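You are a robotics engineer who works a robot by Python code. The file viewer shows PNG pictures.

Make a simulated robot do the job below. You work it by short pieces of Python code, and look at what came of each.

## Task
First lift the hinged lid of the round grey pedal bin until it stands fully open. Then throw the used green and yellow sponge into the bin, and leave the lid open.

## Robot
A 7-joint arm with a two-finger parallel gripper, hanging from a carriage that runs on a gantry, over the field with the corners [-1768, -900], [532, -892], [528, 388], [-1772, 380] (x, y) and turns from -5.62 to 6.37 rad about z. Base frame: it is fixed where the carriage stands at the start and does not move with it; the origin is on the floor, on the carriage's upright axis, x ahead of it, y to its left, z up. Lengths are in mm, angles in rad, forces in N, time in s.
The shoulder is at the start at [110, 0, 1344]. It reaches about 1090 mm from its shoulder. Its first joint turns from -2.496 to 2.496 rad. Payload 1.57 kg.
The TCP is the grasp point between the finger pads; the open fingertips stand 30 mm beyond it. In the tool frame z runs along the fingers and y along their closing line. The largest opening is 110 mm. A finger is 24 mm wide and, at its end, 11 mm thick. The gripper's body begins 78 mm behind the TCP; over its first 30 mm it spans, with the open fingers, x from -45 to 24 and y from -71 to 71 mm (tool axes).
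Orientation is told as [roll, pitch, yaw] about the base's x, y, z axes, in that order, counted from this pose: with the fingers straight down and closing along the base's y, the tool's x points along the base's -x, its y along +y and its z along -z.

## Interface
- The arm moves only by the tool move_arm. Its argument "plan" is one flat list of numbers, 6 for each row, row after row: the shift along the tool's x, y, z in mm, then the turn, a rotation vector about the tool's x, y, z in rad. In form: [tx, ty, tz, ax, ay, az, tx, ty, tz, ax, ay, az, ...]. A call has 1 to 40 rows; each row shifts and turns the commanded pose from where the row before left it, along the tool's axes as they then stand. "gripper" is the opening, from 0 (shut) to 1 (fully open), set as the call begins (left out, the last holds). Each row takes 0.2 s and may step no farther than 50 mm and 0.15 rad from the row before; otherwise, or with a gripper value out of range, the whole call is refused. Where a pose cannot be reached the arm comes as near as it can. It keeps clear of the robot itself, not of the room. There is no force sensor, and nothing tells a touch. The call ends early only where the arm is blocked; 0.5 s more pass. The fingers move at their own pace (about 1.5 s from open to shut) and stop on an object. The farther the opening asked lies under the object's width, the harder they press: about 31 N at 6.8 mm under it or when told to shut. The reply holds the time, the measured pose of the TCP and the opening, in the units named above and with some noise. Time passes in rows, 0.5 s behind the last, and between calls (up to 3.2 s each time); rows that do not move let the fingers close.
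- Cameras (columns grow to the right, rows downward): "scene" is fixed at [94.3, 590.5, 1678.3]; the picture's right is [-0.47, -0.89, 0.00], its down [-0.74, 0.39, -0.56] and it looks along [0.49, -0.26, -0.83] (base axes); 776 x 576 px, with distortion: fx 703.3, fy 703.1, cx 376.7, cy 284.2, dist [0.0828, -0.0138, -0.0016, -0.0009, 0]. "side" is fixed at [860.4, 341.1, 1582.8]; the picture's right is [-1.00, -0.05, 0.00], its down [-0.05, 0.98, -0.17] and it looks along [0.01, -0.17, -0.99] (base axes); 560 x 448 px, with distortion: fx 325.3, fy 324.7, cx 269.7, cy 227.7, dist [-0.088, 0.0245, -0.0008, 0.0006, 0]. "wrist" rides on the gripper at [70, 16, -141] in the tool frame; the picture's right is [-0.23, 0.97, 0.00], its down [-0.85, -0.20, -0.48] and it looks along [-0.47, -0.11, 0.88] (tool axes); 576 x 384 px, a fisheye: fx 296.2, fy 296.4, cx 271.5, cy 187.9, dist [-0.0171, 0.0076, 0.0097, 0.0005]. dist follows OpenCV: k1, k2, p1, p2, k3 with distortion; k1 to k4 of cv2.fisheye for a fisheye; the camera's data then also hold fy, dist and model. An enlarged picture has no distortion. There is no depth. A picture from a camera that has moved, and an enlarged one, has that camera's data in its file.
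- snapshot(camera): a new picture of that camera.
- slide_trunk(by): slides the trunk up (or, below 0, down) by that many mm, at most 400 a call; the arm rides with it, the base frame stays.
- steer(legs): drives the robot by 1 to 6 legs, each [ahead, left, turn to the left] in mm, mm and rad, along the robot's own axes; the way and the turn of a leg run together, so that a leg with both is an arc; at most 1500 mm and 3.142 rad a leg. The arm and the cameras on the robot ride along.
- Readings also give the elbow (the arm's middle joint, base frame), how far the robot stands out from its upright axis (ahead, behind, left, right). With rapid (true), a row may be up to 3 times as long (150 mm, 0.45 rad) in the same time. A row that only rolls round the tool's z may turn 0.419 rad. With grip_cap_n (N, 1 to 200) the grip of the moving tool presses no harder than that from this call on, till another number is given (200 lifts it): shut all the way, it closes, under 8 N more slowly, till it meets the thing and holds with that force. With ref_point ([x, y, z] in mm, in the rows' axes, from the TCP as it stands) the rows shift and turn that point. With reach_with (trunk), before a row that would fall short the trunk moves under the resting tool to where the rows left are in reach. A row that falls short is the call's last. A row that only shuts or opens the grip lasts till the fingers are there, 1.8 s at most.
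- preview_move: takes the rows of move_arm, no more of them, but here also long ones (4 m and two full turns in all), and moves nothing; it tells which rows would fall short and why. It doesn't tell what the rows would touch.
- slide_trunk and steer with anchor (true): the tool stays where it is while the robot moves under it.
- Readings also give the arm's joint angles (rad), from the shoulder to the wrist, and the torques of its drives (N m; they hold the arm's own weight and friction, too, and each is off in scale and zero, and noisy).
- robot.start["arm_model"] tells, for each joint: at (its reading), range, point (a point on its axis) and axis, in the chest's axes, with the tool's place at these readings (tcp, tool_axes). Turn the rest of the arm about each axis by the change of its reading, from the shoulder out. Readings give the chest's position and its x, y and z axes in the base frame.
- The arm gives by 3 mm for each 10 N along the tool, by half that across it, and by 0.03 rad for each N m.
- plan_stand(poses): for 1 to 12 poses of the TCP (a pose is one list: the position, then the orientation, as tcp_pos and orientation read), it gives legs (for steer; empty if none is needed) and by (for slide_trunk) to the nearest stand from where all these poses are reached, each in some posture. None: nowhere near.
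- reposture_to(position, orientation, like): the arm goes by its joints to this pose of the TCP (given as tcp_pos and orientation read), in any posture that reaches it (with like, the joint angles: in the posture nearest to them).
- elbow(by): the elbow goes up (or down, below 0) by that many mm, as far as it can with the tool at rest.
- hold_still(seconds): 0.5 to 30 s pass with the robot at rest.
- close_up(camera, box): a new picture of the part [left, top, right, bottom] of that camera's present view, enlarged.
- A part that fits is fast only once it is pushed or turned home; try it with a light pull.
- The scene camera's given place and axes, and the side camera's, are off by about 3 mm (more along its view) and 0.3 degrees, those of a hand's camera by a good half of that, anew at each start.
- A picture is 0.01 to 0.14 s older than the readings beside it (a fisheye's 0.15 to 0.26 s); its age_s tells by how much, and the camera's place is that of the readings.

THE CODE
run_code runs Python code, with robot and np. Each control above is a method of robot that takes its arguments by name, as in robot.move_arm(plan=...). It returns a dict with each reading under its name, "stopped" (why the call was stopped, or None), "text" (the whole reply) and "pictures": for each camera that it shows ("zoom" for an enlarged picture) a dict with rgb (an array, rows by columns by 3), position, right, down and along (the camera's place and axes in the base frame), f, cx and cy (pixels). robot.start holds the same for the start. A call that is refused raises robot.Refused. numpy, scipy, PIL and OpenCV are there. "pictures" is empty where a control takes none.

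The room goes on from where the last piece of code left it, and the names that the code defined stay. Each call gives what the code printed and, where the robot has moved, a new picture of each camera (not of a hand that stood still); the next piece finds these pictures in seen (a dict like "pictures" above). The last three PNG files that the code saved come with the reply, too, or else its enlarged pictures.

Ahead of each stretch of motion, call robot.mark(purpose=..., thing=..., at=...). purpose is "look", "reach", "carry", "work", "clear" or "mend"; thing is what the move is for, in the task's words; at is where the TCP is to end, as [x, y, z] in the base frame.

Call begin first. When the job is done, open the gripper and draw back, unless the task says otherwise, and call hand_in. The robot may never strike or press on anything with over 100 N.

Request:
begin()

```text
The code runs in /workdir/runs/start0.
t: 0.0
tcp_pos: [551.2, -208.6, 798.0]
orientation: [0.001, 0.0, 0.0]
width: 110.0
joint angles: [0.014, 0.157, 0.63, 0.41, 1.297, -0.686, 0.065]
joint torques: [-0.33, 10.72, 5.49, 0.87, 0.17, -0.19, -0.01]
elbow: [337.7, -222.8, 1037.2]
trunk travel left (down, up): [-197.0, 398.0]
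robot x, y, heading: [-0.3, 1.5, -0.001]
stands out: [607.0, 140.0, 100.0, 292.0]
chest position: [0.5, -0.2, 1257.7]
chest axes: [[1.0, 0.0, 0.0], [0.0, 1.0, 0.0], [0.0, 0.0, 1.0]]
at 0 s; pictures: scene, wrist, side
```

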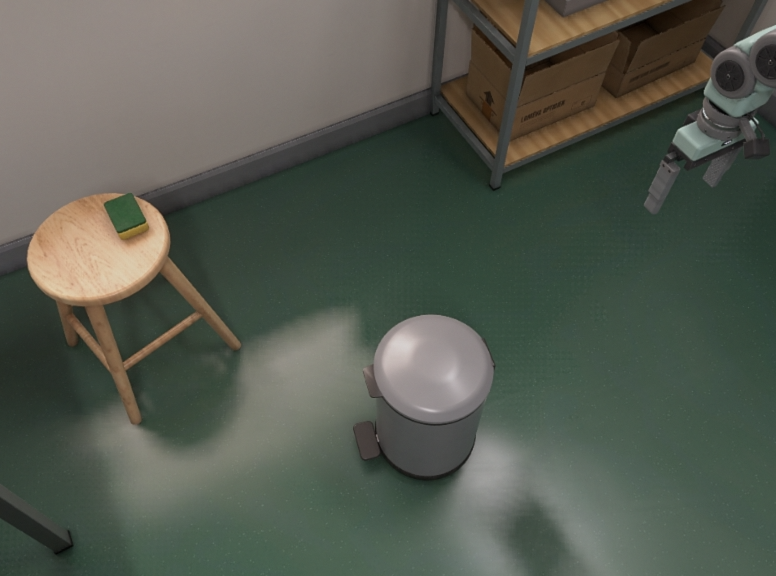

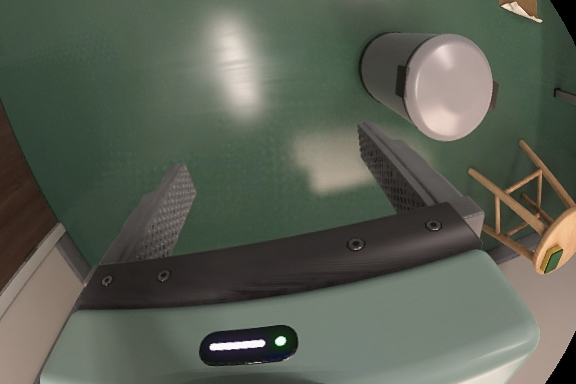

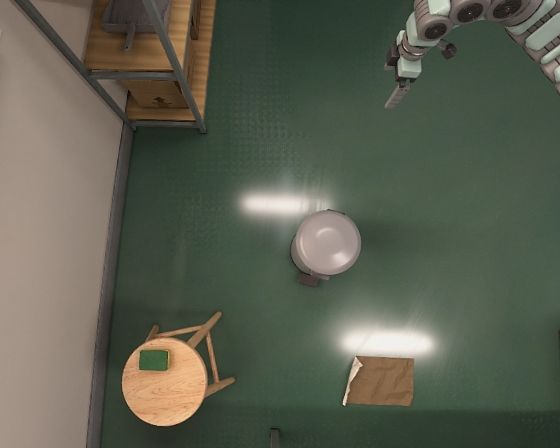

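```python
print(robot.start.keys())
print(robot.start['arm_model'])
for k,v in robot.start['pictures'].items():
    print(k,{a:b for a,b in v.items() if a!='rgb'})
from PIL import Image
z1=robot.close_up(camera='scene',box=[330,300,530,500])
z2=robot.close_up(camera='side',box=[275,195,375,295])
z3=robot.close_up(camera='wrist',box=[350,10,520,160])
for z in (z1,z2,z3):
    print({a:b for a,b in z['pictures']['zoom'].items() if a!='rgb'}, z['pictures']['zoom']['rgb'].shape)
```

```text
dict_keys(['stopped', 'text', 't', 'tcp_pos', 'orientation', 'width', 'joint angles', 'joint torques', 'elbow', 'trunk travel left (down, up)', 'robot x, y, heading', 'stands out', 'chest position', 'chest axes', 'pictures', 'arm_model'])
{'at': [0.01414, 0.15638, 0.63006, 0.41103, 1.29643, -0.68661, 0.06475], 'range': [[-2.46091, 2.46091], [-0.41888, 0.64577], [-0.62832, 0.62832], [-0.29671, 0.64577], [-2.86234, 2.86234], [-0.68068, 0.68068], [-3.00197, 3.00197]], 'point': [[110.0, 0.0, 85.0], [140.2, -0.4, -126.3], [192.9, -39.6, -231.4], [337.3, -223.3, -222.3], [394.6, -219.6, -191.7], [551.7, -209.4, -226.9], [551.7, -209.4, -286.9]], 'axis': [[0.0, 0.0, -1.0], [-0.0423, -2.9997, 0.0], [-1.7839, 0.0251, -0.9039], [-1.7383, -1.1989, 3.3972], [0.8804, 0.0572, 0.4707], [0.1945, -2.9937, 0.0], [0.0008, 0.0, -1.0]], 'slides': [False, False, False, False, False, False, False], 'tcp': [551.9, -209.3, -459.9], 'tool_axes': [[-1.0, -0.0002, -0.0008], [-0.0002, 1.0, 0.0], [0.0008, 0.0, -1.0]]}
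scene {'position': array([  94.3,  590.5, 1678.3]), 'right': array([-0.4655, -0.885 ,  0.    ]), 'down': array([-0.736 ,  0.3871, -0.5553]), 'along': array([ 0.4915, -0.2585, -0.8316]), 'f': 703.3, 'cx': 376.7, 'cy': 284.2, 'fy': 703.1, 'dist': array([ 0.0828, -0.0138, -0.0016, -0.0009,  0.    ]), 'model': 'radial', 'age_s': 0.118}
wrist {'position': array([ 481.5, -193.6,  940.6]), 'right': array([2.273e-01, 9.738e-01, 4.000e-04]), 'down': array([ 0.8544, -0.1997,  0.4798]), 'along': array([ 0.4673, -0.1087, -0.8774]), 'f': 296.2, 'cx': 271.5, 'cy': 187.9, 'fy': 296.4, 'dist': array([-0.0171,  0.0076,  0.0097,  0.0005]), 'model': 'fisheye', 'age_s': 0.253}
side {'position': array([ 860.4,  341.1, 1582.8]), 'right': array([-0.9986, -0.0523,  0.    ]), 'down': array([-0.0515,  0.9848, -0.1658]), 'along': array([ 0.0087, -0.1656, -0.9862]), 'f': 325.3, 'cx': 269.7, 'cy': 227.7, 'fy': 324.7, 'dist': array([-0.088 ,  0.0245, -0.0008,  0.0006,  0.    ]), 'model': 'radial', 'age_s': 0.107}
{'position': array([  94.3,  590.5, 1678.3]), 'right': array([-0.4655, -0.885 ,  0.    ]), 'down': array([-0.736 ,  0.3871, -0.5553]), 'along': array([ 0.4915, -0.2585, -0.8316]), 'f': 2043.2, 'cx': 233.8, 'cy': -46.0, 'age_s': 0.118} (577, 776, 3)
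{'position': array([ 860.4,  341.1, 1582.8]), 'right': array([-0.9986, -0.0523,  0.    ]), 'down': array([-0.0515,  0.9848, -0.1658]), 'along': array([ 0.0087, -0.1656, -0.9862]), 'f': 1430.0, 'cx': 33.9, 'cy': 145.1, 'age_s': 0.107} (445, 560, 3)
{'position': array([ 481.5, -193.6,  940.6]), 'right': array([2.273e-01, 9.738e-01, 4.000e-04]), 'down': array([ 0.8544, -0.1997,  0.4798]), 'along': array([ 0.4673, -0.1087, -0.8774]), 'f': 534.1, 'cx': -145.8, 'cy': 571.7, 'age_s': 0.253} (576, 576, 3)
at 0 s; pictures: 002_zoom.png, 003_zoom.png, 004_zoom.png
```

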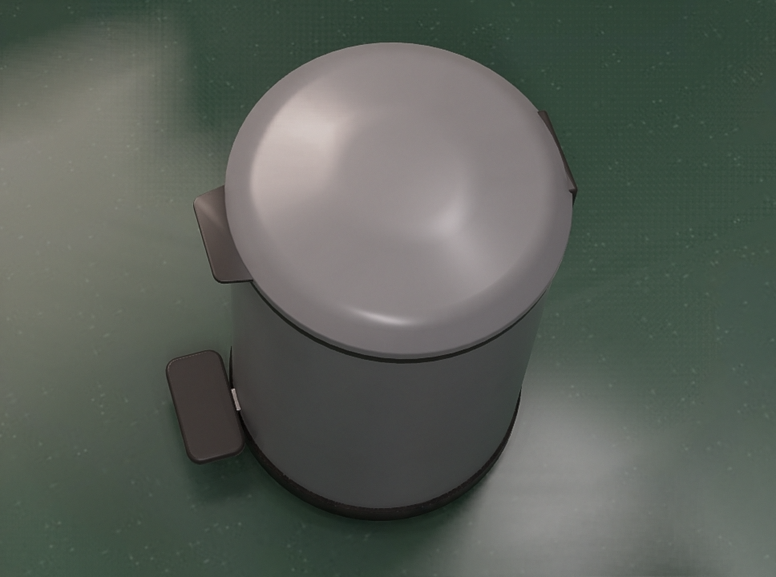

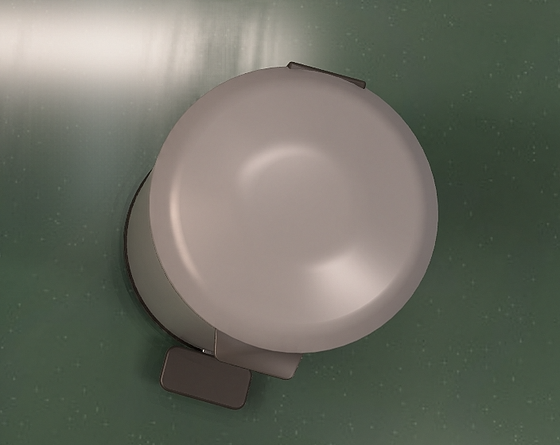

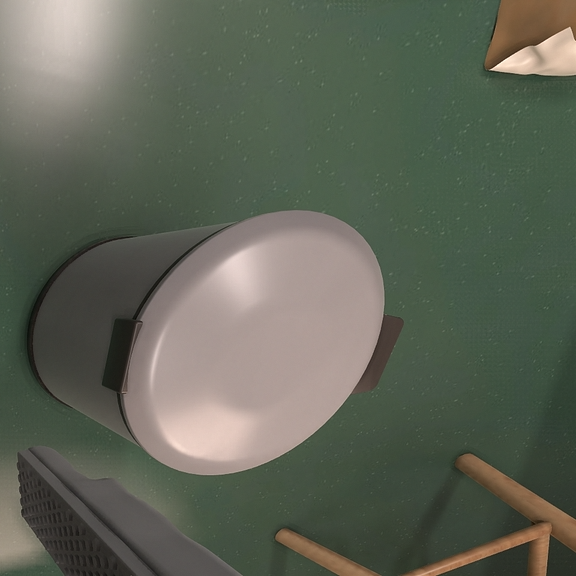

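```python
Z={'s1':z1['pictures']['zoom'],'d1':z2['pictures']['zoom'],'w1':z3['pictures']['zoom']}
def zoom(name,cam,box):
    z=robot.close_up(camera=cam,box=box)['pictures']['zoom']; Z[name]=z
    print(name,z['rgb'].shape,z['f'],z['cx'],z['cy'])
    return z
def ray(c,u,v):
    d=c['along']+c['right']*(u-c['cx'])/c['f']+c['down']*(v-c['cy'])/c['f']
    return np.array(c['position'],float),d/np.linalg.norm(d)
def tri(*obs):
    A=np.zeros((3,3));b=np.zeros(3);rs=[]
    for n,u,v in obs:
        o,d=ray(Z[n],u,v);M=np.eye(3)-np.outer(d,d);A+=M;b+=M@o;rs.append((o,M))
    p=np.linalg.solve(A,b)
    return p.round(1),[round(float(np.linalg.norm(M@(p-o))),1) for o,M in rs]
def onz(n,u,v,z):
    o,d=ray(Z[n],u,v);return (o+d*(z-o[2])/d[2]).round(1)
def proj(c,p):
    if isinstance(c,str):c=Z[c]
    q=np.array(p,float)-c['position']
    return np.stack([c['cx']+c['f']*(q@c['right'])/(q@c['along']),c['cy']+c['f']*(q@c['down'])/(q@c['along'])],-1)
zoom('s2','scene',[345,345,425,425])
zoom('d2','side',[295,250,350,295])
zoom('w2','wrist',[465,60,525,130])
```

```text
s2 (577, 776, 3) 5092.4 328.0 -440.4
d2 (445, 560, 3) 3171.9 -238.7 -218.0
w2 (576, 576, 3) 1173.1 -919.5 801.9
at 0 s; pictures: 005_zoom.png, 006_zoom.png, 007_zoom.png
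```

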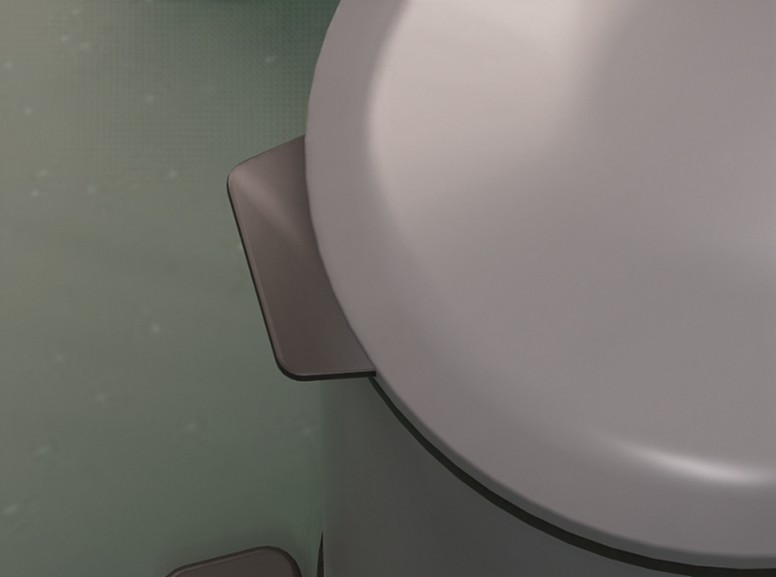

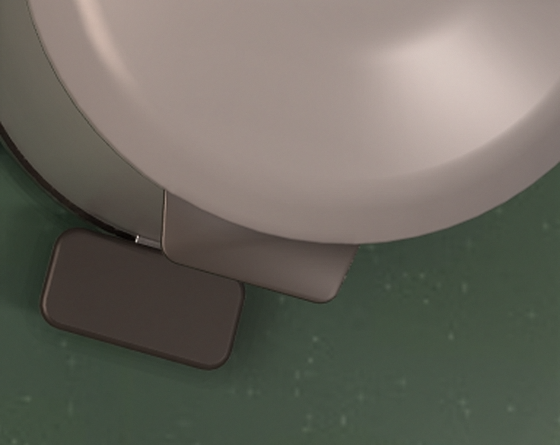

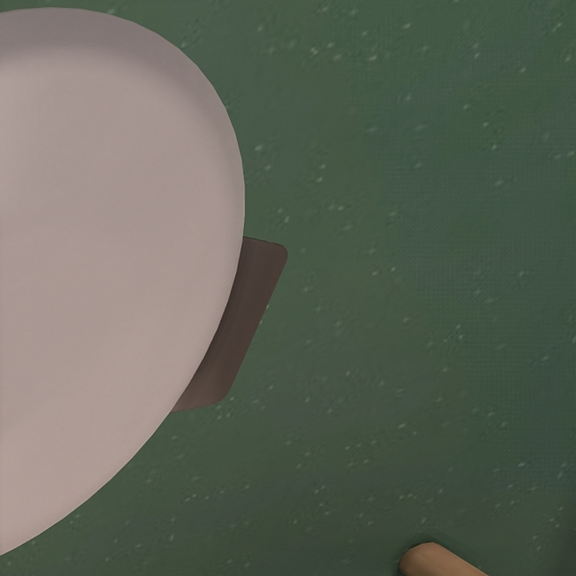

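```python
zoom('s3','scene',[70,175,190,265])
zoom('d3','side',[115,325,195,395])
zoom('w3','wrist',[515,225,576,295])
```

```text
s3 (577, 776, 3) 4538.4 1958.8 698.0
d3 (445, 560, 3) 1901.6 973.3 -577.8
w3 (576, 576, 3) 844.9 -923.5 -45.9
at 0 s; pictures: 008_zoom.png, 009_zoom.png, 010_zoom.png
```

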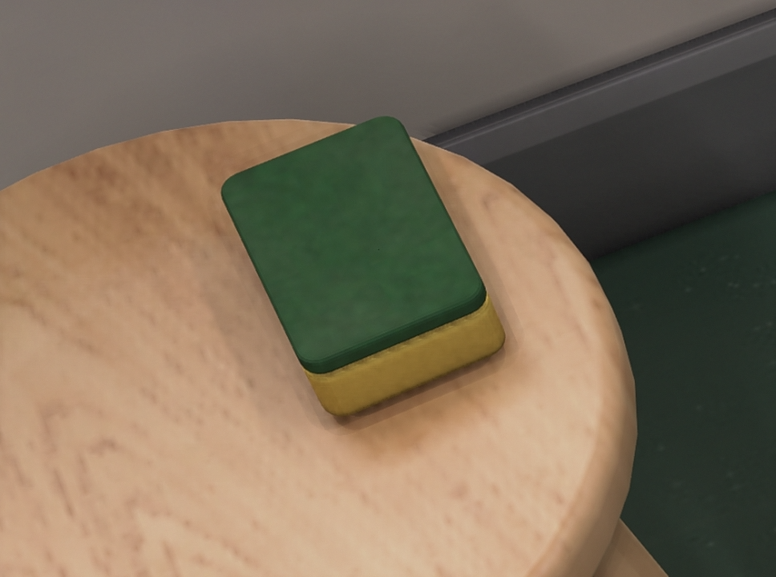

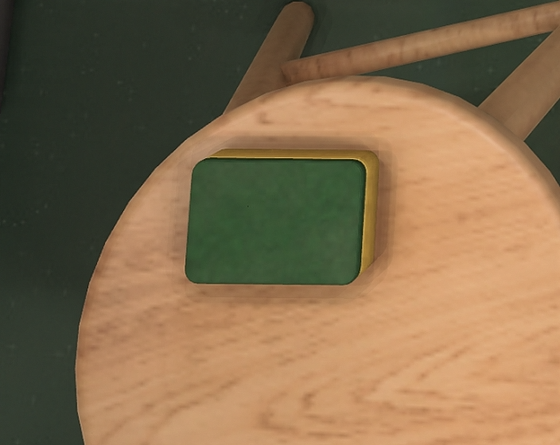

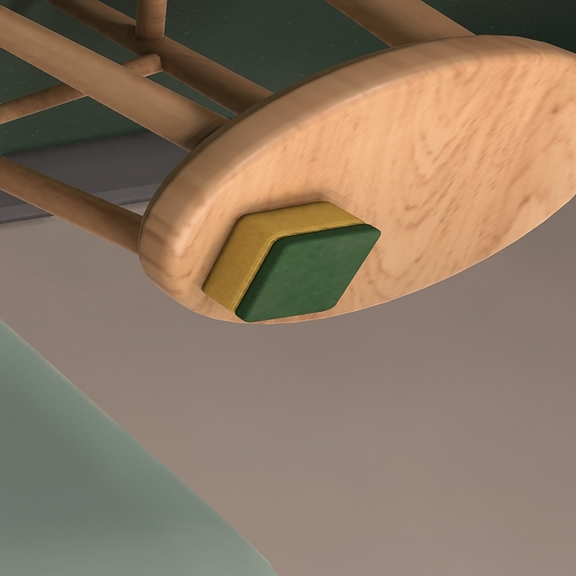

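```python
print('tab +x corner',tri(('s2',225,170),('d2',160,259),('w2',223,402)))
print('tab -x corner',tri(('s2',283,378),('d2',331,305),('w2',291,246)))
print('tab +x root',tri(('s2',305,134),('d2',164,189)))
print('tab -x root',tri(('s2',375,372),('d2',358,245)))
print('hinge +x',tri(('s1',545,111),('d1',290,62),('w1',121,391)))
print('hinge -x',tri(('s1',577,190),('d1',367,82),('w1',137,321)))
print('pedal',tri(('s1',165,360),('d2',39,324)),tri(('s1',192,464),('d2',226,372)))
# sponge top corners
print('sp +x,+y',tri(('s3',217,183),('d3',183,283),('w3',333,308)))
print('sp +x,-y',tri(('s3',396,111),('d3',192,158),('w3',243,325)))
print('sp -x,-y',tri(('s3',490,294),('d3',366,159),('w3',281,240)))
print('sp -x,+y',tri(('s3',309,366),('d3',357,285),('w3',384,228)))
print('sp bottom -x-y',tri(('s3',508,346),('d3',379,149),('w3',240,214)))
print('sp bottom -x+y',tri(('s3',335,420),('w3',328,200)))
```

```text
tab +x corner (array([704.4, 309.7, 359.5]), [5.9, 5.7, 3.1])
tab -x corner (array([638.8, 324.3, 359.2]), [5.4, 5.5, 3.1])
tab +x root (array([706.2, 280.9, 348. ]), [4.2, 4.2])
tab -x root (array([630.6, 298.2, 346.7]), [4.4, 4.4])
hinge +x (array([645.3,  49.4, 364. ]), [6.6, 6.6, 4.4])
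hinge -x (array([579.5,  64. , 365.6]), [6.2, 5.5, 3.3])
pedal (array([725. , 332.2,  37.4]), [6.4, 6.4]) (array([634.3, 351.4,  31.9]), [5.1, 5.1])
sp +x,+y (array([1269.5,  652. ,  484.1]), [4.6, 5.2, 3.5])
sp +x,-y (array([1272.2,  587.5,  485.4]), [4.7, 4.9, 3.0])
sp -x,-y (array([1178.9,  583.7,  481.6]), [3.5, 4.0, 3.4])
sp -x,+y (array([1175.7,  647. ,  485. ]), [4.5, 4.6, 2.6])
sp bottom -x-y (array([1179.6,  584.6,  454.4]), [3.5, 4.4, 3.6])
sp bottom -x+y (array([1171.6,  643.1,  456.8]), [0.4, 0.4])
at 0 s; pictures: none, as the robot has not moved
```

```python
zoom('s4','scene',[630,90,776,230])
zoom('d4','side',[370,20,470,120])
zoom('d5','side',[0,224,280,448])
print(tri(('s2',225,170),('d2',160,259)),tri(('s2',283,378),('d2',331,305)))
```

```text
s4 (577, 776, 3) 2934.2 -861.6 796.7
d4 (445, 560, 3) 1309.4 -352.3 886.8
d5 (445, 560, 3) 596.4 538.1 6.7
(array([706.8, 307.3, 348.1]), [4.6, 4.6]) (array([640.8, 321.9, 347.5]), [4.0, 4.0])
at 0 s; pictures: 011_zoom.png, 012_zoom.png, 013_zoom.png
```

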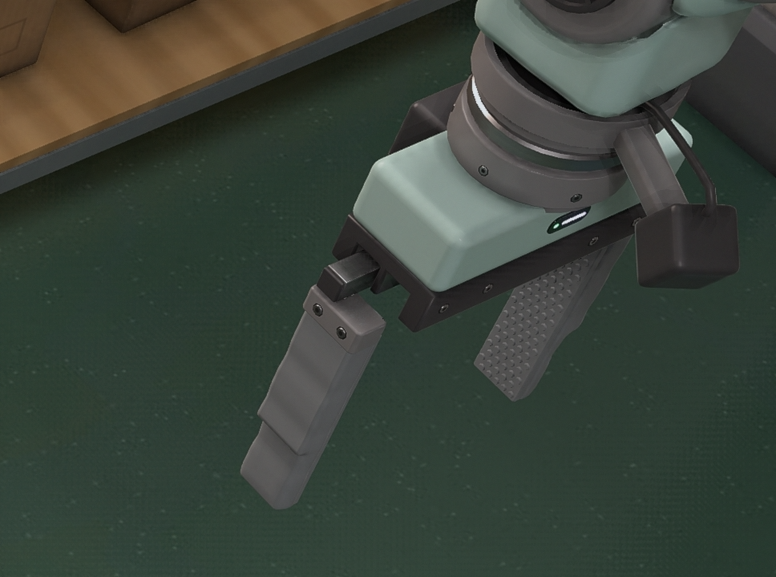

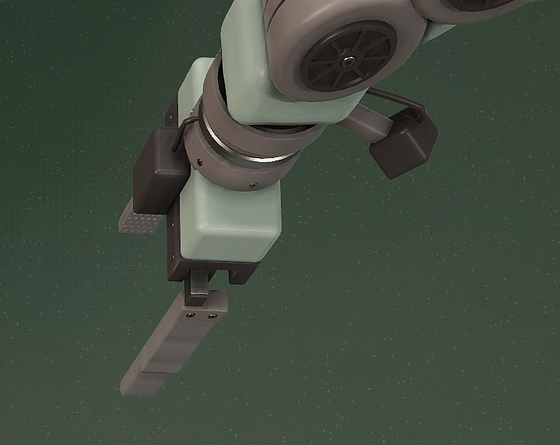

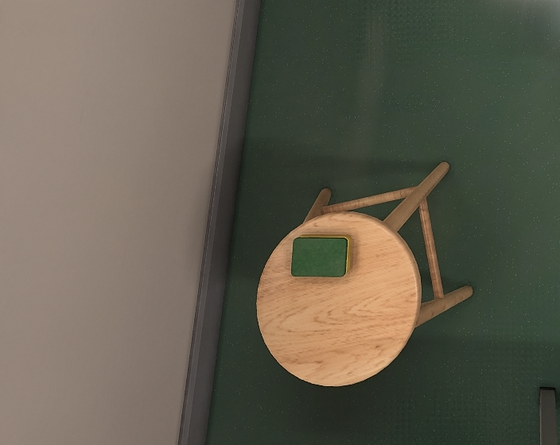

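```python
from scipy.spatial.transform import Rotation as Rot
from scipy.optimize import least_squares
R0=np.diag([-1.,1,-1])
def Rof(o): return Rot.from_euler('xyz',o).as_matrix()@R0
def oof(R): return Rot.from_matrix(R@R0).as_euler('xyz')
p0=np.array([551.5,-209,798.0]);Rt=Rof([0,0,0])
for n in ('s4','d4'):
    for t in ([-12,66,30],[12,66,30],[-12,55,30],[12,55,30],[-12,-55,30],[12,-55,30],[12,-66,30]):
        print(n,t,proj(n,p0+Rt@np.array(t)).round(1))
im=Image.fromarray(Z['s4']['rgb']).crop((220,330,560,530)).resize((1020,600),Image.LANCZOS);im.save('a.png')
im=Image.fromarray(Z['d4']['rgb']).crop((90,180,260,410)).resize((680,920),Image.LANCZOS);im.save('b.png')
```

```text
s4 [-12, 66, 30] [212.  488.2]
s4 [12, 66, 30] [251.  529.5]
s4 [-12, 55, 30] [233.6 478.3]
s4 [12, 55, 30] [272.7 519.5]
s4 [-12, -55, 30] [444.2 382.4]
s4 [12, -55, 30] [484.5 421.7]
s4 [12, -66, 30] [505.1 412.1]
d4 [-12, 66, 30] [125.9 401.8]
d4 [12, 66, 30] [161.6 403.5]
d4 [-12, 55, 30] [125.8 386.8]
d4 [12, 55, 30] [161.4 388.5]
d4 [-12, -55, 30] [124.5 239.5]
d4 [12, -55, 30] [159.4 241.1]
d4 [12, -66, 30] [159.2 226.7]
at 0 s; pictures: a.png, b.png
```

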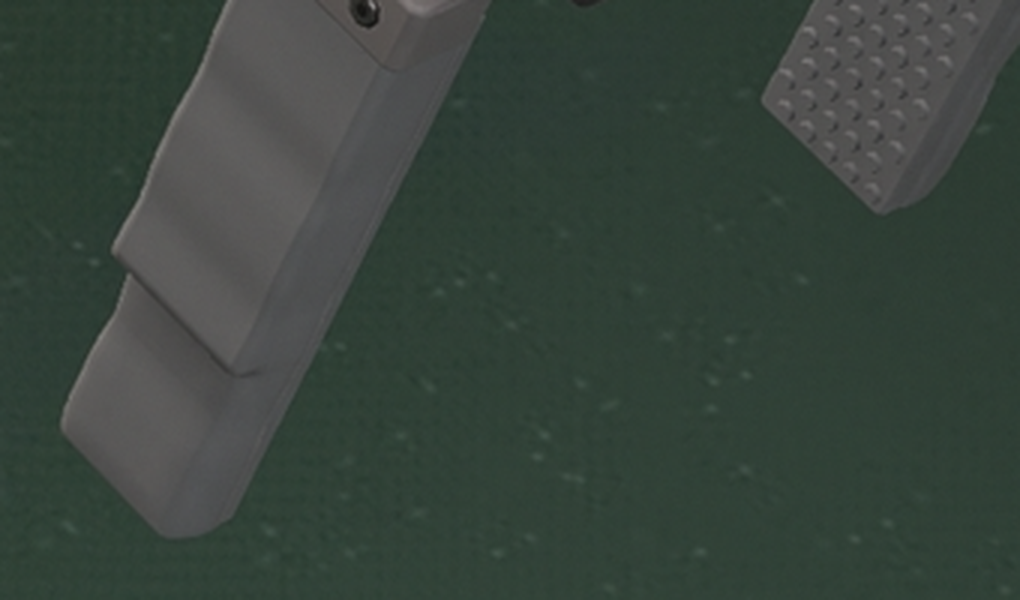

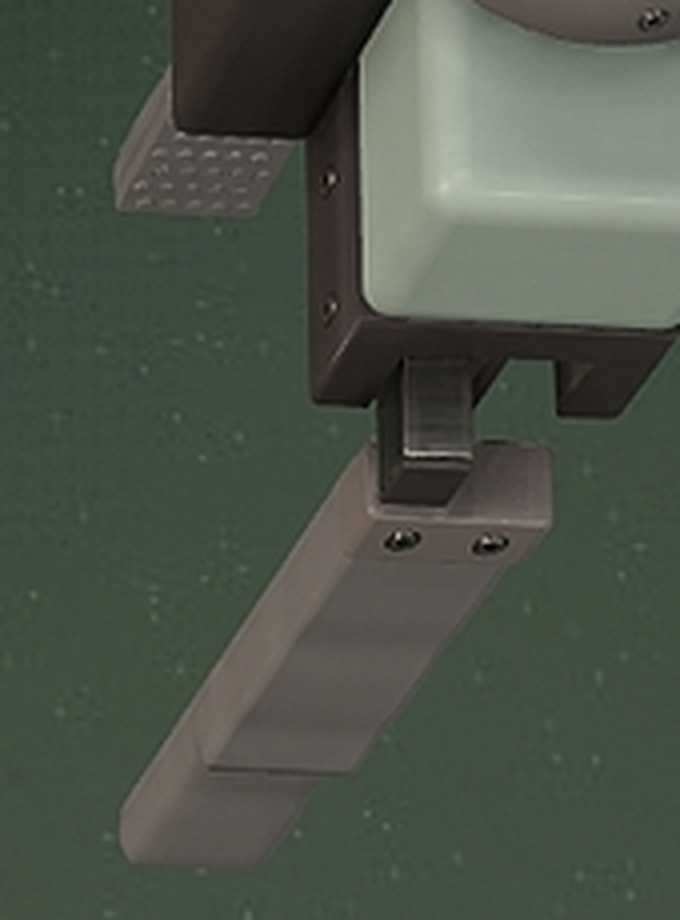

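```python
import copy
CAM={'s':0,'d':1,'w':2}
known=[('s4',473.7,364,[-12,-55,30]),('s4',513.7,401.7,[12,-55,30]),('s4',297.3,503.3,[12,55,30]),
       ('d4',119.5,233,[-12,-55,30]),('d4',153.8,234,[12,-55,30])]
known=[(n,u,v,p0+Rt@np.array(t)) for n,u,v,t in known]
pts={'tabP':[('s2',225,170),('d2',160,259),('w2',223,402)],
'tabM':[('s2',283,378),('d2',331,305),('w2',291,246)],
'rootP':[('s2',305,134),('d2',164,189)],
'rootM':[('s2',375,372),('d2',358,245)],
'hP':[('s1',545,111),('d1',290,62),('w1',121,391)],
'hM':[('s1',577,190),('d1',367,82),('w1',137,321)],
'pedP':[('s1',165,360),('d2',39,324)],'pedM':[('s1',192,464),('d2',226,372)],
'spPP':[('s3',217,183),('d3',183,283),('w3',333,308)],
'spPM':[('s3',396,111),('d3',192,158),('w3',243,325)],
'spMM':[('s3',490,294),('d3',366,159),('w3',281,240)],
'spMP':[('s3',309,366),('d3',357,285),('w3',384,228)],
'spB':[('s3',508,346),('d3',379,149),('w3',240,214)]}
def corr(c,x):
    c=dict(c);Rm=Rot.from_rotvec(x[3:6]).as_matrix()
    c['position']=c['position']+x[:3]
    for k in('right','down','along'):c[k]=Rm@c[k]
    return c
names=list(pts)
def res(x):
    r=[]
    for i,(sp,sa) in enumerate([(3,.005),(3,.005),(2,.004)]):
        r+=list(x[6*i:6*i+3]/sp)+list(x[6*i+3:6*i+6]/sa)
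    def e(n,u,v,p,s):
        c=corr(Z[n],x[6*CAM[n[0]]:6*CAM[n[0]]+6]);d=(p-c['position'])@c['along']
        return list((proj(c,p)-[u,v])*d/c['f']/s)
    for n,u,v,p in known:r+=e(n,u,v,p,1.2)
    for j,k in enumerate(names):
        for n,u,v in pts[k]: r+=e(n,u,v,x[18+3*j:21+3*j],1.0 if n[0]!='w' else 1.5)
    return np.array(r)
x0=np.r_[np.zeros(18),np.concatenate([tri(*pts[k])[0] for k in names])]
s=least_squares(res,x0,x_scale=np.r_[[1,1,1,.001,.001,.001]*3,np.ones(3*len(names))])
np.set_printoptions(suppress=True,precision=3,linewidth=160)
print(s.cost,s.x[:18].reshape(3,6))
cov=np.linalg.inv(s.jac.T@s.jac);sd=np.sqrt(np.diag(cov))
P={}
for j,k in enumerate(names):
    P[k]=s.x[18+3*j:21+3*j];print(k,P[k].round(1),sd[18+3*j:21+3*j].round(1))
XC=s.x[:18].reshape(3,6)
print(np.round(s.fun,1))
```

```text
10.019833759752029 [[ 1.     0.222 -2.285  0.009 -0.002 -0.   ]
 [-0.529  2.573  0.365  0.003  0.003 -0.001]
 [-0.509 -0.647  0.167 -0.     0.     0.   ]]
tabP [704.2 317.3 354.1] [2.2 1.5 4. ]
tabM [638.3 332.  354. ] [2.2 1.5 4. ]
rootP [703.6 291.  353.6] [2.2 1.6 4.5]
rootM [628.3 308.3 352.8] [2.2 1.5 4.4]
hP [645.2  55.5 356.4] [1.7 1.6 3.7]
hM [578.7  70.4 358.3] [1.7 1.5 3.6]
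pedP [721.8 343.9  46.6] [3.  1.9 7.1]
pedM [631.7 363.1  41.8] [2.8 1.9 7. ]
spPP [1271.6  659.6  481.1] [4.5 2.6 5.4]
spPM [1274.   594.9  482.1] [4.4 2.4 5.2]
spMM [1180.6  591.   478.3] [3.9 2.3 5. ]
spMP [1177.5  654.7  481.8] [4.  2.5 5.2]
spB [1181.2  592.1  451. ] [4.  2.3 5.1]
[ 0.3  0.1 -0.8  1.8 -0.3 -0.  -0.2  0.9  0.1  0.5  0.7 -0.1 -0.3 -0.3  0.1 -0.   0.1  0.1 -0.6 -0.  -0.3  0.5  0.8 -0.2 -0.1 -0.2  0.2  0.2 -0.4 -0.1  0.1
 -0.3 -0.1 -0.3  0.2 -0.1  0.   0.3 -0.1  0.   0.1 -0.  -0.   0.1 -0.1  0.   0.  -0.1 -0.2 -0.1  0.5  0.2 -0.4  0.4  0.4 -0.2 -0.4  0.3  0.1 -0.5 -1.   0.2
  0.4 -1.   0.3 -0.  -0.1  0.2 -0.4 -0.3  0.5 -0.  -0.3  0.2 -0.  -1.1  0.5  0.5 -0.3 -0.7  0.7  0.9 -0.8  0.1  0.3  0.5 -0.5  0.5 -0.4 -1.   0.4 -0.1  1.
  0.2 -0.3  0.8 -0.1  0.3]
at 0 s; pictures: none, as the robot has not moved
```

```python
ZR=dict(Z)
for n in list(Z): Z[n]=corr(ZR[n],XC[CAM[n[0]]])
def zoomc(name,cam,box):
    z=robot.close_up(camera=cam,box=box)['pictures']['zoom']; ZR[name]=z; Z[name]=corr(z,XC[CAM[name[0]]]); return Z[name]
zoomc('w5','wrist',[385,55,425,105])
zoomc('s5','scene',[465,325,515,385])
zoomc('d6','side',[318,198,358,228])
for zz in (350,356,362):
    q=np.array([onz('d1',u,v,zz) for u,v in [(150,205),(438,212),(300,353),(217,329),(287,67),(190,111),(400,115),(400,309)]])
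    f=least_squares(lambda x:np.hypot(q[:,0]-x[0],q[:,1]-x[1])-x[2],[640,190,120]);print('side',zz,f.x,f.fun.round(1))
    q=np.array([onz('s1',u,v,zz) for u,v in [(225,190),(392,42),(572,210),(400,359),(252,280),(540,115),(280,84),(520,314)]])
    f=least_squares(lambda x:np.hypot(q[:,0]-x[0],q[:,1]-x[1])-x[2],[640,190,120]);print('scene',zz,f.x,f.fun.round(1))
q=np.array([onz('s1',u,v,0) for u,v in [(380,520),(300,502),(470,492),(510,435),(260,466)]])
f=least_squares(lambda x:np.hypot(q[:,0]-x[0],q[:,1]-x[1])-x[2],[640,190,120]);print('base',f.x,f.fun.round(1))
```

```text
side 350 [637.856 183.128 124.819] [ 0.6 -0.1 -0.   0.6  0.3 -1.3  0.9 -0.8]
scene 350 [640.304 183.01  125.415] [-0.5  1.9 -0.3  1.7  0.1 -0.1 -1.4 -1.4]
side 356 [638.965 183.94  124.224] [ 0.6 -0.1 -0.   0.6  0.3 -1.3  0.8 -0.8]
scene 356 [637.864 184.818 124.854] [-0.4  1.9 -0.3  1.8  0.1 -0.2 -1.5 -1.4]
side 362 [640.015 184.685 123.597] [ 0.6 -0.2 -0.1  0.6  0.2 -1.2  0.8 -0.7]
scene 362 [635.391 186.673 124.281] [-0.5  1.9 -0.4  1.7  0.1 -0.2 -1.4 -1.3]
base [640.355 184.142 125.982] [-1.5  1.1  1.2 -0.4 -0.4]
at 0 s; pictures: 014_zoom.png, 015_zoom.png, 016_zoom.png
```

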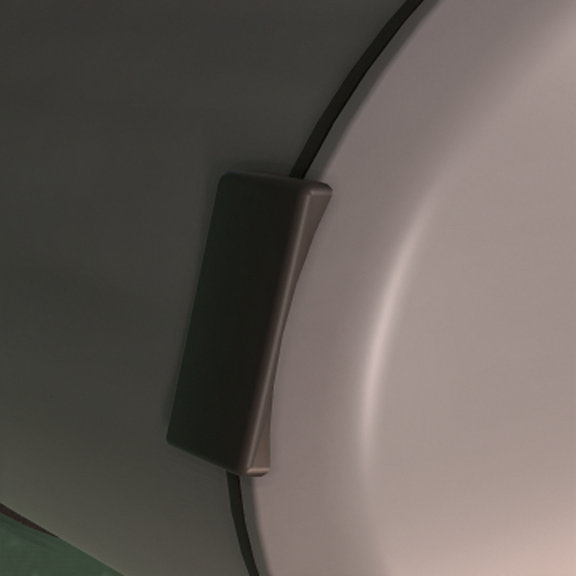

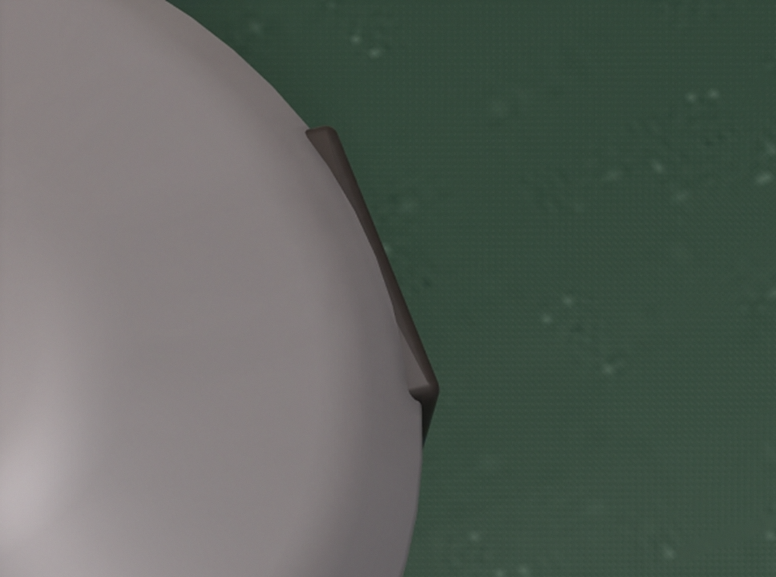

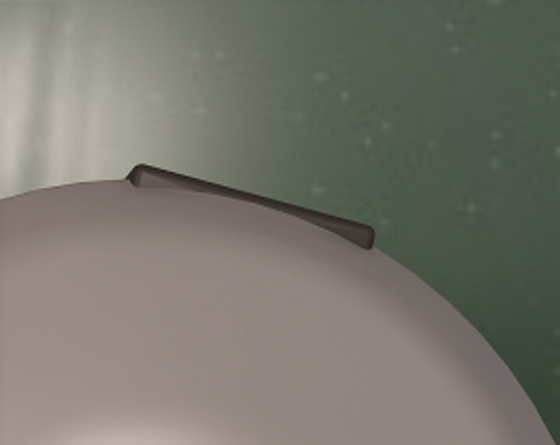

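```python
yawb=-0.2228
fv=np.array([-np.sin(yawb),np.cos(yawb),0]);up=np.array([0,0,1.]);ax=np.array([np.cos(yawb),np.sin(yawb),0])
C=np.array([639.3,184,0.])
H=C-121*fv+351*up
def lidpose(th,r_tip=128,dz=352,tilt=0.0):
    # fingertip centre at r_tip from the bin's centre; th lid angle
    R=Rof([-np.pi/2+tilt,0,yawb]);tip=C+r_tip*fv+dz*up
    p=tip-30*R[:,2]
    Q=Rot.from_rotvec(ax*th).as_matrix()
    return H+Q@(p-H),Q@R
def pl(pR): return [float(v) for v in pR[0]]+[float(v) for v in oof(pR[1])]
SP=np.array([1226,625,478.])
for tilt in (0,0.3):
    poses=[pl(lidpose(0,r_tip=190,tilt=tilt))]+[pl(lidpose(np.radians(a),tilt=tilt)) for a in (0,25,50,75,100,115)]
    print(np.round(poses,2))
    print(robot.plan_stand(poses=poses)['text'])
    poses+=[[1226,625,485,0,0,0.04],[1226,625,600,0,0,0.04],[645,205,430,0,0,0]]
    print(robot.plan_stand(poses=poses)['text'])
```

```text
[[687.91 398.56 352.    -1.57   0.    -0.22]
 [674.21 338.09 352.    -1.57   0.    -0.22]
 [668.34 312.19 469.82  -1.13   0.    -0.22]
 [652.02 240.15 565.37  -0.7    0.    -0.22]
 [628.31 135.47 620.75  -0.26   0.    -0.22]
 [601.64  17.78 625.59   0.17  -0.    -0.22]
 [586.31 -49.89 603.44   0.44   0.    -0.22]]
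legs: None
by: None
legs: None
by: None
[[687.62 397.26 360.87  -1.27   0.    -0.22]
 [673.92 336.79 360.87  -1.27   0.    -0.22]
 [667.25 307.35 477.29  -0.83   0.    -0.22]
 [650.33 232.69 570.04  -0.4    0.    -0.22]
 [626.34 126.78 621.75   0.04   0.    -0.22]
 [599.76   9.49 622.73   0.47   0.    -0.22]
 [584.66 -57.17 598.48   0.74   0.    -0.22]]
legs: None
by: None
legs: None
by: None
at 0 s; pictures: scene, wrist, side
```

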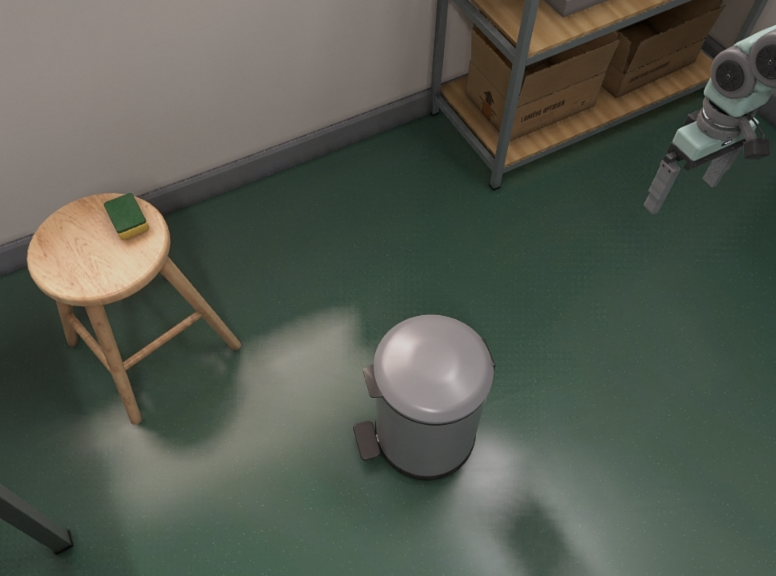

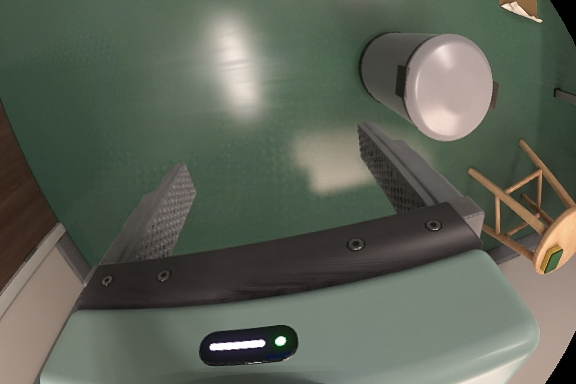

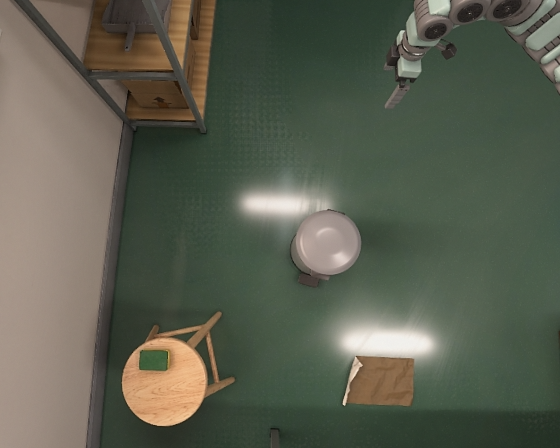

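```python
import time
def ps(poses):
    r=robot.plan_stand(poses=poses);return r['text'].replace('\n',' ')
t0=time.time()
for tilt in (0,0.3,0.6,0.9):
    for a in (0,50,100):
        print(tilt,a,ps([pl(lidpose(np.radians(a),tilt=tilt))]))
print('sponge',ps([[1226,625,485,0,0,0.04]]))
print('drop',ps([[645,205,430,0,0,0]]))
print(time.time()-t0)
```

```text
0 0 legs: None by: None
0 50 legs: [[225.0, 75.0, 0.0]] by: -100.0
0 100 legs: [] by: 0.0
0.3 0 legs: None by: None
0.3 50 legs: [[150.0, 75.0, 0.0]] by: -100.0
0.3 100 legs: [] by: -100.0
0.6 0 legs: [[528.0, 374.2, 0.0]] by: -100.0
0.6 50 legs: [[75.0, 0.0, 0.0]] by: -100.0
0.6 100 legs: [] by: -100.0
0.9 0 legs: [[528.0, 374.2, 0.0]] by: -100.0
0.9 50 legs: [[75.0, 0.0, 0.0]] by: -100.0
0.9 100 legs: [[75.0, 0.0, 0.0]] by: -100.0
sponge legs: None by: None
drop legs: [[225.0, 75.0, 0.0]] by: -100.0
2.3016955852508545
at 0 s; pictures: scene, wrist, side
```

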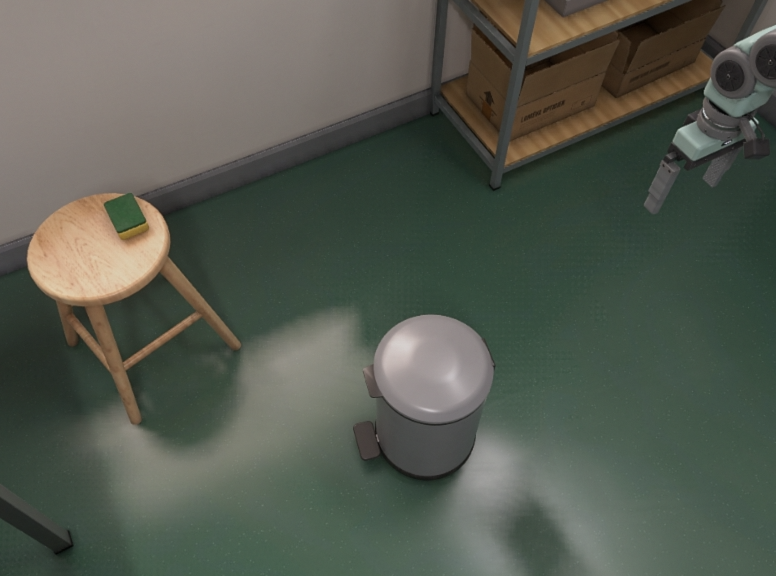

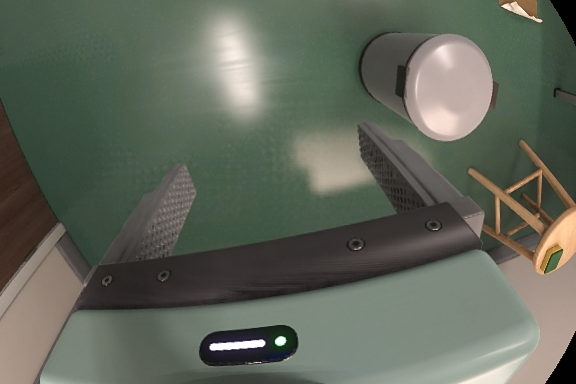

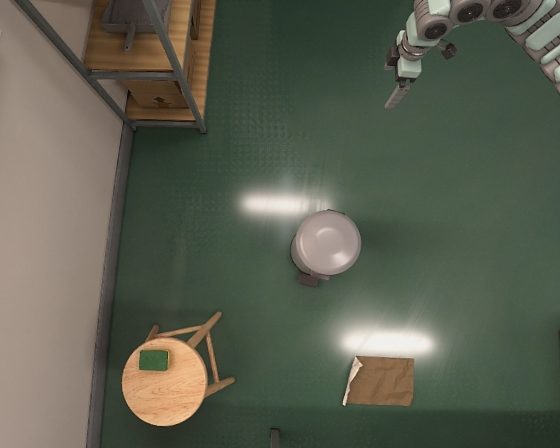

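```python
def Rz(a): return Rot.from_euler('z',a).as_matrix()
cur=(np.array([551.2,-208.6,798.0]),Rof([0,0,0]))
def rows_of(start,poses):
    p,R=start;out=[]
    for q,S in poses:
        out+=list(R.T@(q-p))+list(Rot.from_matrix(R.T@S).as_rotvec());p,R=q,S
    return [float(v) for v in out]
def virt(poses,cx,cy,h,dz):
    return [(Rz(-h)@(p-np.array([cx,cy,dz])),Rz(-h)@R) for p,R in poses]
def prev(poses,stand):
    try:
        r=robot.preview_move(plan=rows_of(cur,virt(poses,*stand)));return r
    except robot.Refused as e: return {'text':'REFUSED '+str(e)}
for tilt in (0,0.3,0.6):
    for h in (0,0.8,1.57):
        r=prev([lidpose(0,r_tip=190,tilt=tilt),lidpose(0,tilt=tilt)],(525,383,h,-195));print(tilt,h,r['text'])
print(r.keys())
for h in (0,0.35):
  for pit in (0,-0.3,-0.6):
    print('sp',h,pit,prev([(np.array([1226,625,485.]),Rof([0,pit,0.04]))],(525,383,h,-195))['text'])
```

```text
0 0 would fall short: row 1, 2 (row 1: joint 3, 6 at its end (1 is at the shoulder); short by 455.0 mm and 1.396 rad; the last pose is in reach with the trunk moved by -50.0 mm; with reach_with the robot looks for a place from which the rows are in reach)
0 0.8 would fall short: row 1, 2 (row 1: joint 3, 6 at its end (1 is at the shoulder); short by 495.0 mm and 1.78 rad; the last pose is in reach with the trunk moved by -50.0 mm; with reach_with the robot looks for a place from which the rows are in reach)
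0 1.57 would fall short: row 1, 2 (row 1: joint 3, 6 at its end (1 is at the shoulder); short by 582.0 mm and 2.199 rad; the last pose is in reach with the trunk moved by -50.0 mm; with reach_with the robot looks for a place from which the rows are in reach)
0.3 0 would fall short: row 1, 2 (row 1: joint 3, 6 at its end (1 is at the shoulder); short by 416.0 mm and 1.065 rad; another posture of the arm reaches the last pose; with reach_with the robot looks for a place from which the rows are in reach)
0.3 0.8 would fall short: row 1, 2 (row 1: joint 3, 6 at its end (1 is at the shoulder); short by 478.0 mm and 1.518 rad; another posture of the arm reaches the last pose; with reach_with the robot looks for a place from which the rows are in reach)
0.3 1.57 would fall short: row 1, 2 (row 1: joint 3, 6 at its end (1 is at the shoulder); short by 579.0 mm and 2.059 rad; another posture of the arm reaches the last pose; with reach_with the robot looks for a place from which the rows are in reach)
0.6 0 would fall short: row 1, 2 (row 1: joint 3, 6 at its end (1 is at the shoulder); short by 367.0 mm and 0.733 rad; another posture of the arm reaches the last pose; with reach_with the robot looks for a place from which the rows are in reach)
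0.6 0.8 would fall short: row 1, 2 (row 1: joint 3, 6 at its end (1 is at the shoulder); short by 454.0 mm and 1.274 rad; another posture of the arm reaches the last pose; with reach_with the robot looks for a place from which the rows are in reach)
0.6 1.57 would fall short: row 1, 2 (row 1: joint 3, 6 at its end (1 is at the shoulder); short by 580.0 mm and 1.937 rad; another posture of the arm reaches the last pose; with reach_with the robot looks for a place from which the rows are in reach)
dict_keys(['stopped', 'text', 'would fall short', 'pictures'])
sp 0 0 every row is in reach
sp 0 -0.3 every row is in reach
sp 0 -0.6 every row is in reach
sp 0.35 0 every row is in reach
sp 0.35 -0.3 every row is in reach
sp 0.35 -0.6 every row is in reach
at 0 s; pictures: scene, wrist, side
```

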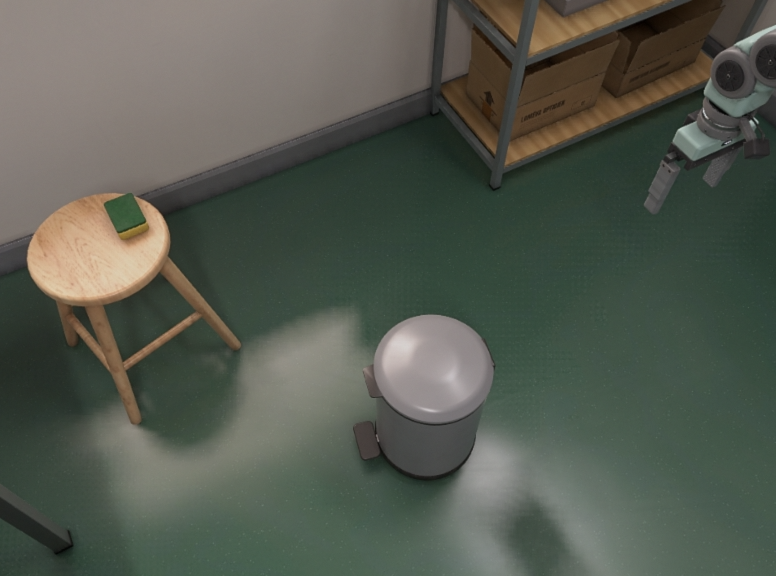

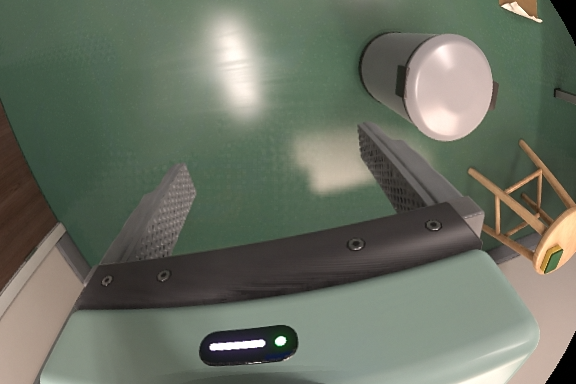

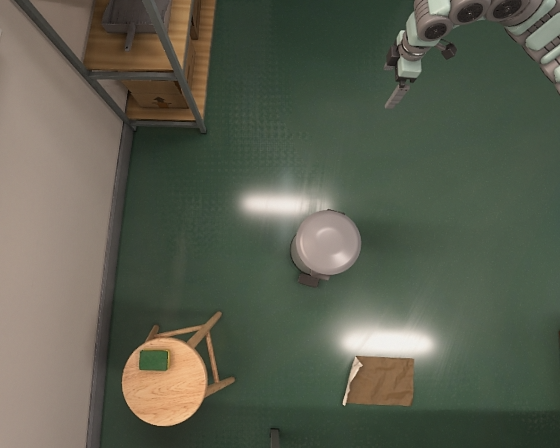

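```python
am=robot.start['arm_model'];qa=np.array(am['at']);lim=np.array(am['range'])
def rx(a):c,s=np.cos(a),np.sin(a);return np.array([[1,0,0],[0,c,-s],[0,s,c]])
def ry(a):c,s=np.cos(a),np.sin(a);return np.array([[c,0,s],[0,1,0],[-s,0,c]])
def rz(a):c,s=np.cos(a),np.sin(a);return np.array([[c,-s,0],[s,c,0],[0,0,1]])
A5=60.
def fk(q,allp=False):
    p=np.array([110,0,85.]);R=rz(-q[0]);ps_=[p.copy()];chain=[p.copy()]
    def adv(L):
        nonlocal p; p=p-R[:,2]*L; chain.append(p.copy())
    adv(85)
    for i in range(3):
        R=R@ry(-q[1])
        if i==2: ps_.append(p.copy())
        adv(65)
    for i in range(2):
        R=R@rx(-q[2])
        if i==1: ps_.append(p.copy())
        adv(65)
    for i in range(4):
        R=R@ry(-q[3])
        if i==3: ps_.append(p.copy())
        adv(65)
    ps_.append(p.copy());R=R@rz(-q[4]);adv(A5)
    for i in range(3):
        R=R@ry(-q[5])
        if i==2: ps_.append(p.copy());adv(60)
        else: adv(65)
    ps_.append(p.copy());R=R@rz(-q[6]);adv(173)
    Rt=R@R0
    return (p,Rt,ps_,chain) if allp else (p,Rt)
p,R,pp,ch=fk(qa,True)
print(np.round(np.array(pp)-am['point'],1));print(p-am['tcp']);print(R)
```

```text
[[ 0.   0.   0. ]
 [-0.1 -0.   0.2]
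 [-0.2  0.1  0.5]
 [-0.5  0.5  0.5]
 [-0.6  0.5  0.5]
 [-0.1  0.6  1.1]
 [-0.   0.6  1.1]]
[0.014 0.45  1.075]
[[-1.    -0.     0.001]
 [-0.     1.    -0.   ]
 [-0.001 -0.    -1.   ]]
at 0 s; pictures: none, as the robot has not moved
```

```python
def tochest(pR,stand):
    cx,cy,h,cz=stand
    return Rz(-h)@(pR[0]-np.array([cx,cy,cz])),Rz(-h)@pR[1]
mid=lim.mean(1);half=(lim[:,1]-lim[:,0])/2
def ik(pR,q0,w=0.0,marg=0.97):
    lo=mid-half*marg;hi=mid+half*marg
    def f(q):
        p,R=fk(q)
        return np.r_[p-pR[0],300*Rot.from_matrix(pR[1].T@R).as_rotvec(),w*(q-q0)]
    s=least_squares(f,np.clip(q0,lo+1e-4,hi-1e-4),bounds=(lo,hi),max_nfev=80)
    return s.x,np.linalg.norm(s.fun[:6])
rng=np.random.default_rng(0)
def ikm(pR,n=10):
    out=[]
    for i in range(n):
        q,e=ik(pR,mid+half*rng.uniform(-.8,.8,7));out.append((e,q))
    out.sort(key=lambda t:t[0]);return out
t0=time.time()
for h in (0.4,0.9,1.4):
  for tilt in (0,0.15,0.3,0.45):
    st=(525,383,h,1063)
    o=ikm(tochest(lidpose(0,r_tip=128,tilt=tilt),st),4)
    o2=ikm(tochest(lidpose(0,r_tip=160,tilt=tilt),st),4)
    print(h,tilt,round(o[0][0],1),o[0][1].round(2),round(o2[0][0],1))
print(time.time()-t0)
```

```text
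0.4 0 6.5 [-0.59  0.13 -0.03  0.01  2.78  0.66 -1.67] 14.6
0.4 0.15 0.0 [ 0.35  0.18 -0.25 -0.15  2.13  0.59 -1.34] 0.0
0.4 0.3 0.0 [ 1.02 -0.18 -0.33  0.24  0.83  0.49 -2.17] 0.0
0.4 0.45 0.0 [-1.82 -0.19  0.43  0.35 -1.55  0.61 -1.03] 0.0
0.9 0 2.6 [ 0.03  0.1  -0.01  0.04 -0.51 -0.66  1.37] 9.3
0.9 0.15 0.0 [ 1.18  0.17 -0.26 -0.18  1.83  0.61 -1.36] 0.0
0.9 0.3 0.0 [ 1.66 -0.17 -0.31  0.25 -2.37 -0.44  0.9 ] 0.0
0.9 0.45 0.0 [-1.93 -0.3   0.35  0.35  1.96 -0.44  2.13] 0.0
1.4 0 8.6 [ 0.76  0.11 -0.02  0.03  2.38  0.64 -1.86] 14.4
1.4 0.15 0.0 [-0.53  0.12  0.26 -0.11  0.41 -0.53  1.11] 0.0
1.4 0.3 0.0 [ 0.87  0.3  -0.02 -0.28 -0.84 -0.38  1.74] 0.0
1.4 0.45 0.0 [ 2.39 -0.2  -0.38  0.31  0.61  0.32 -2.41] 0.0
6.885740756988525
at 0 s; pictures: none, as the robot has not moved
```

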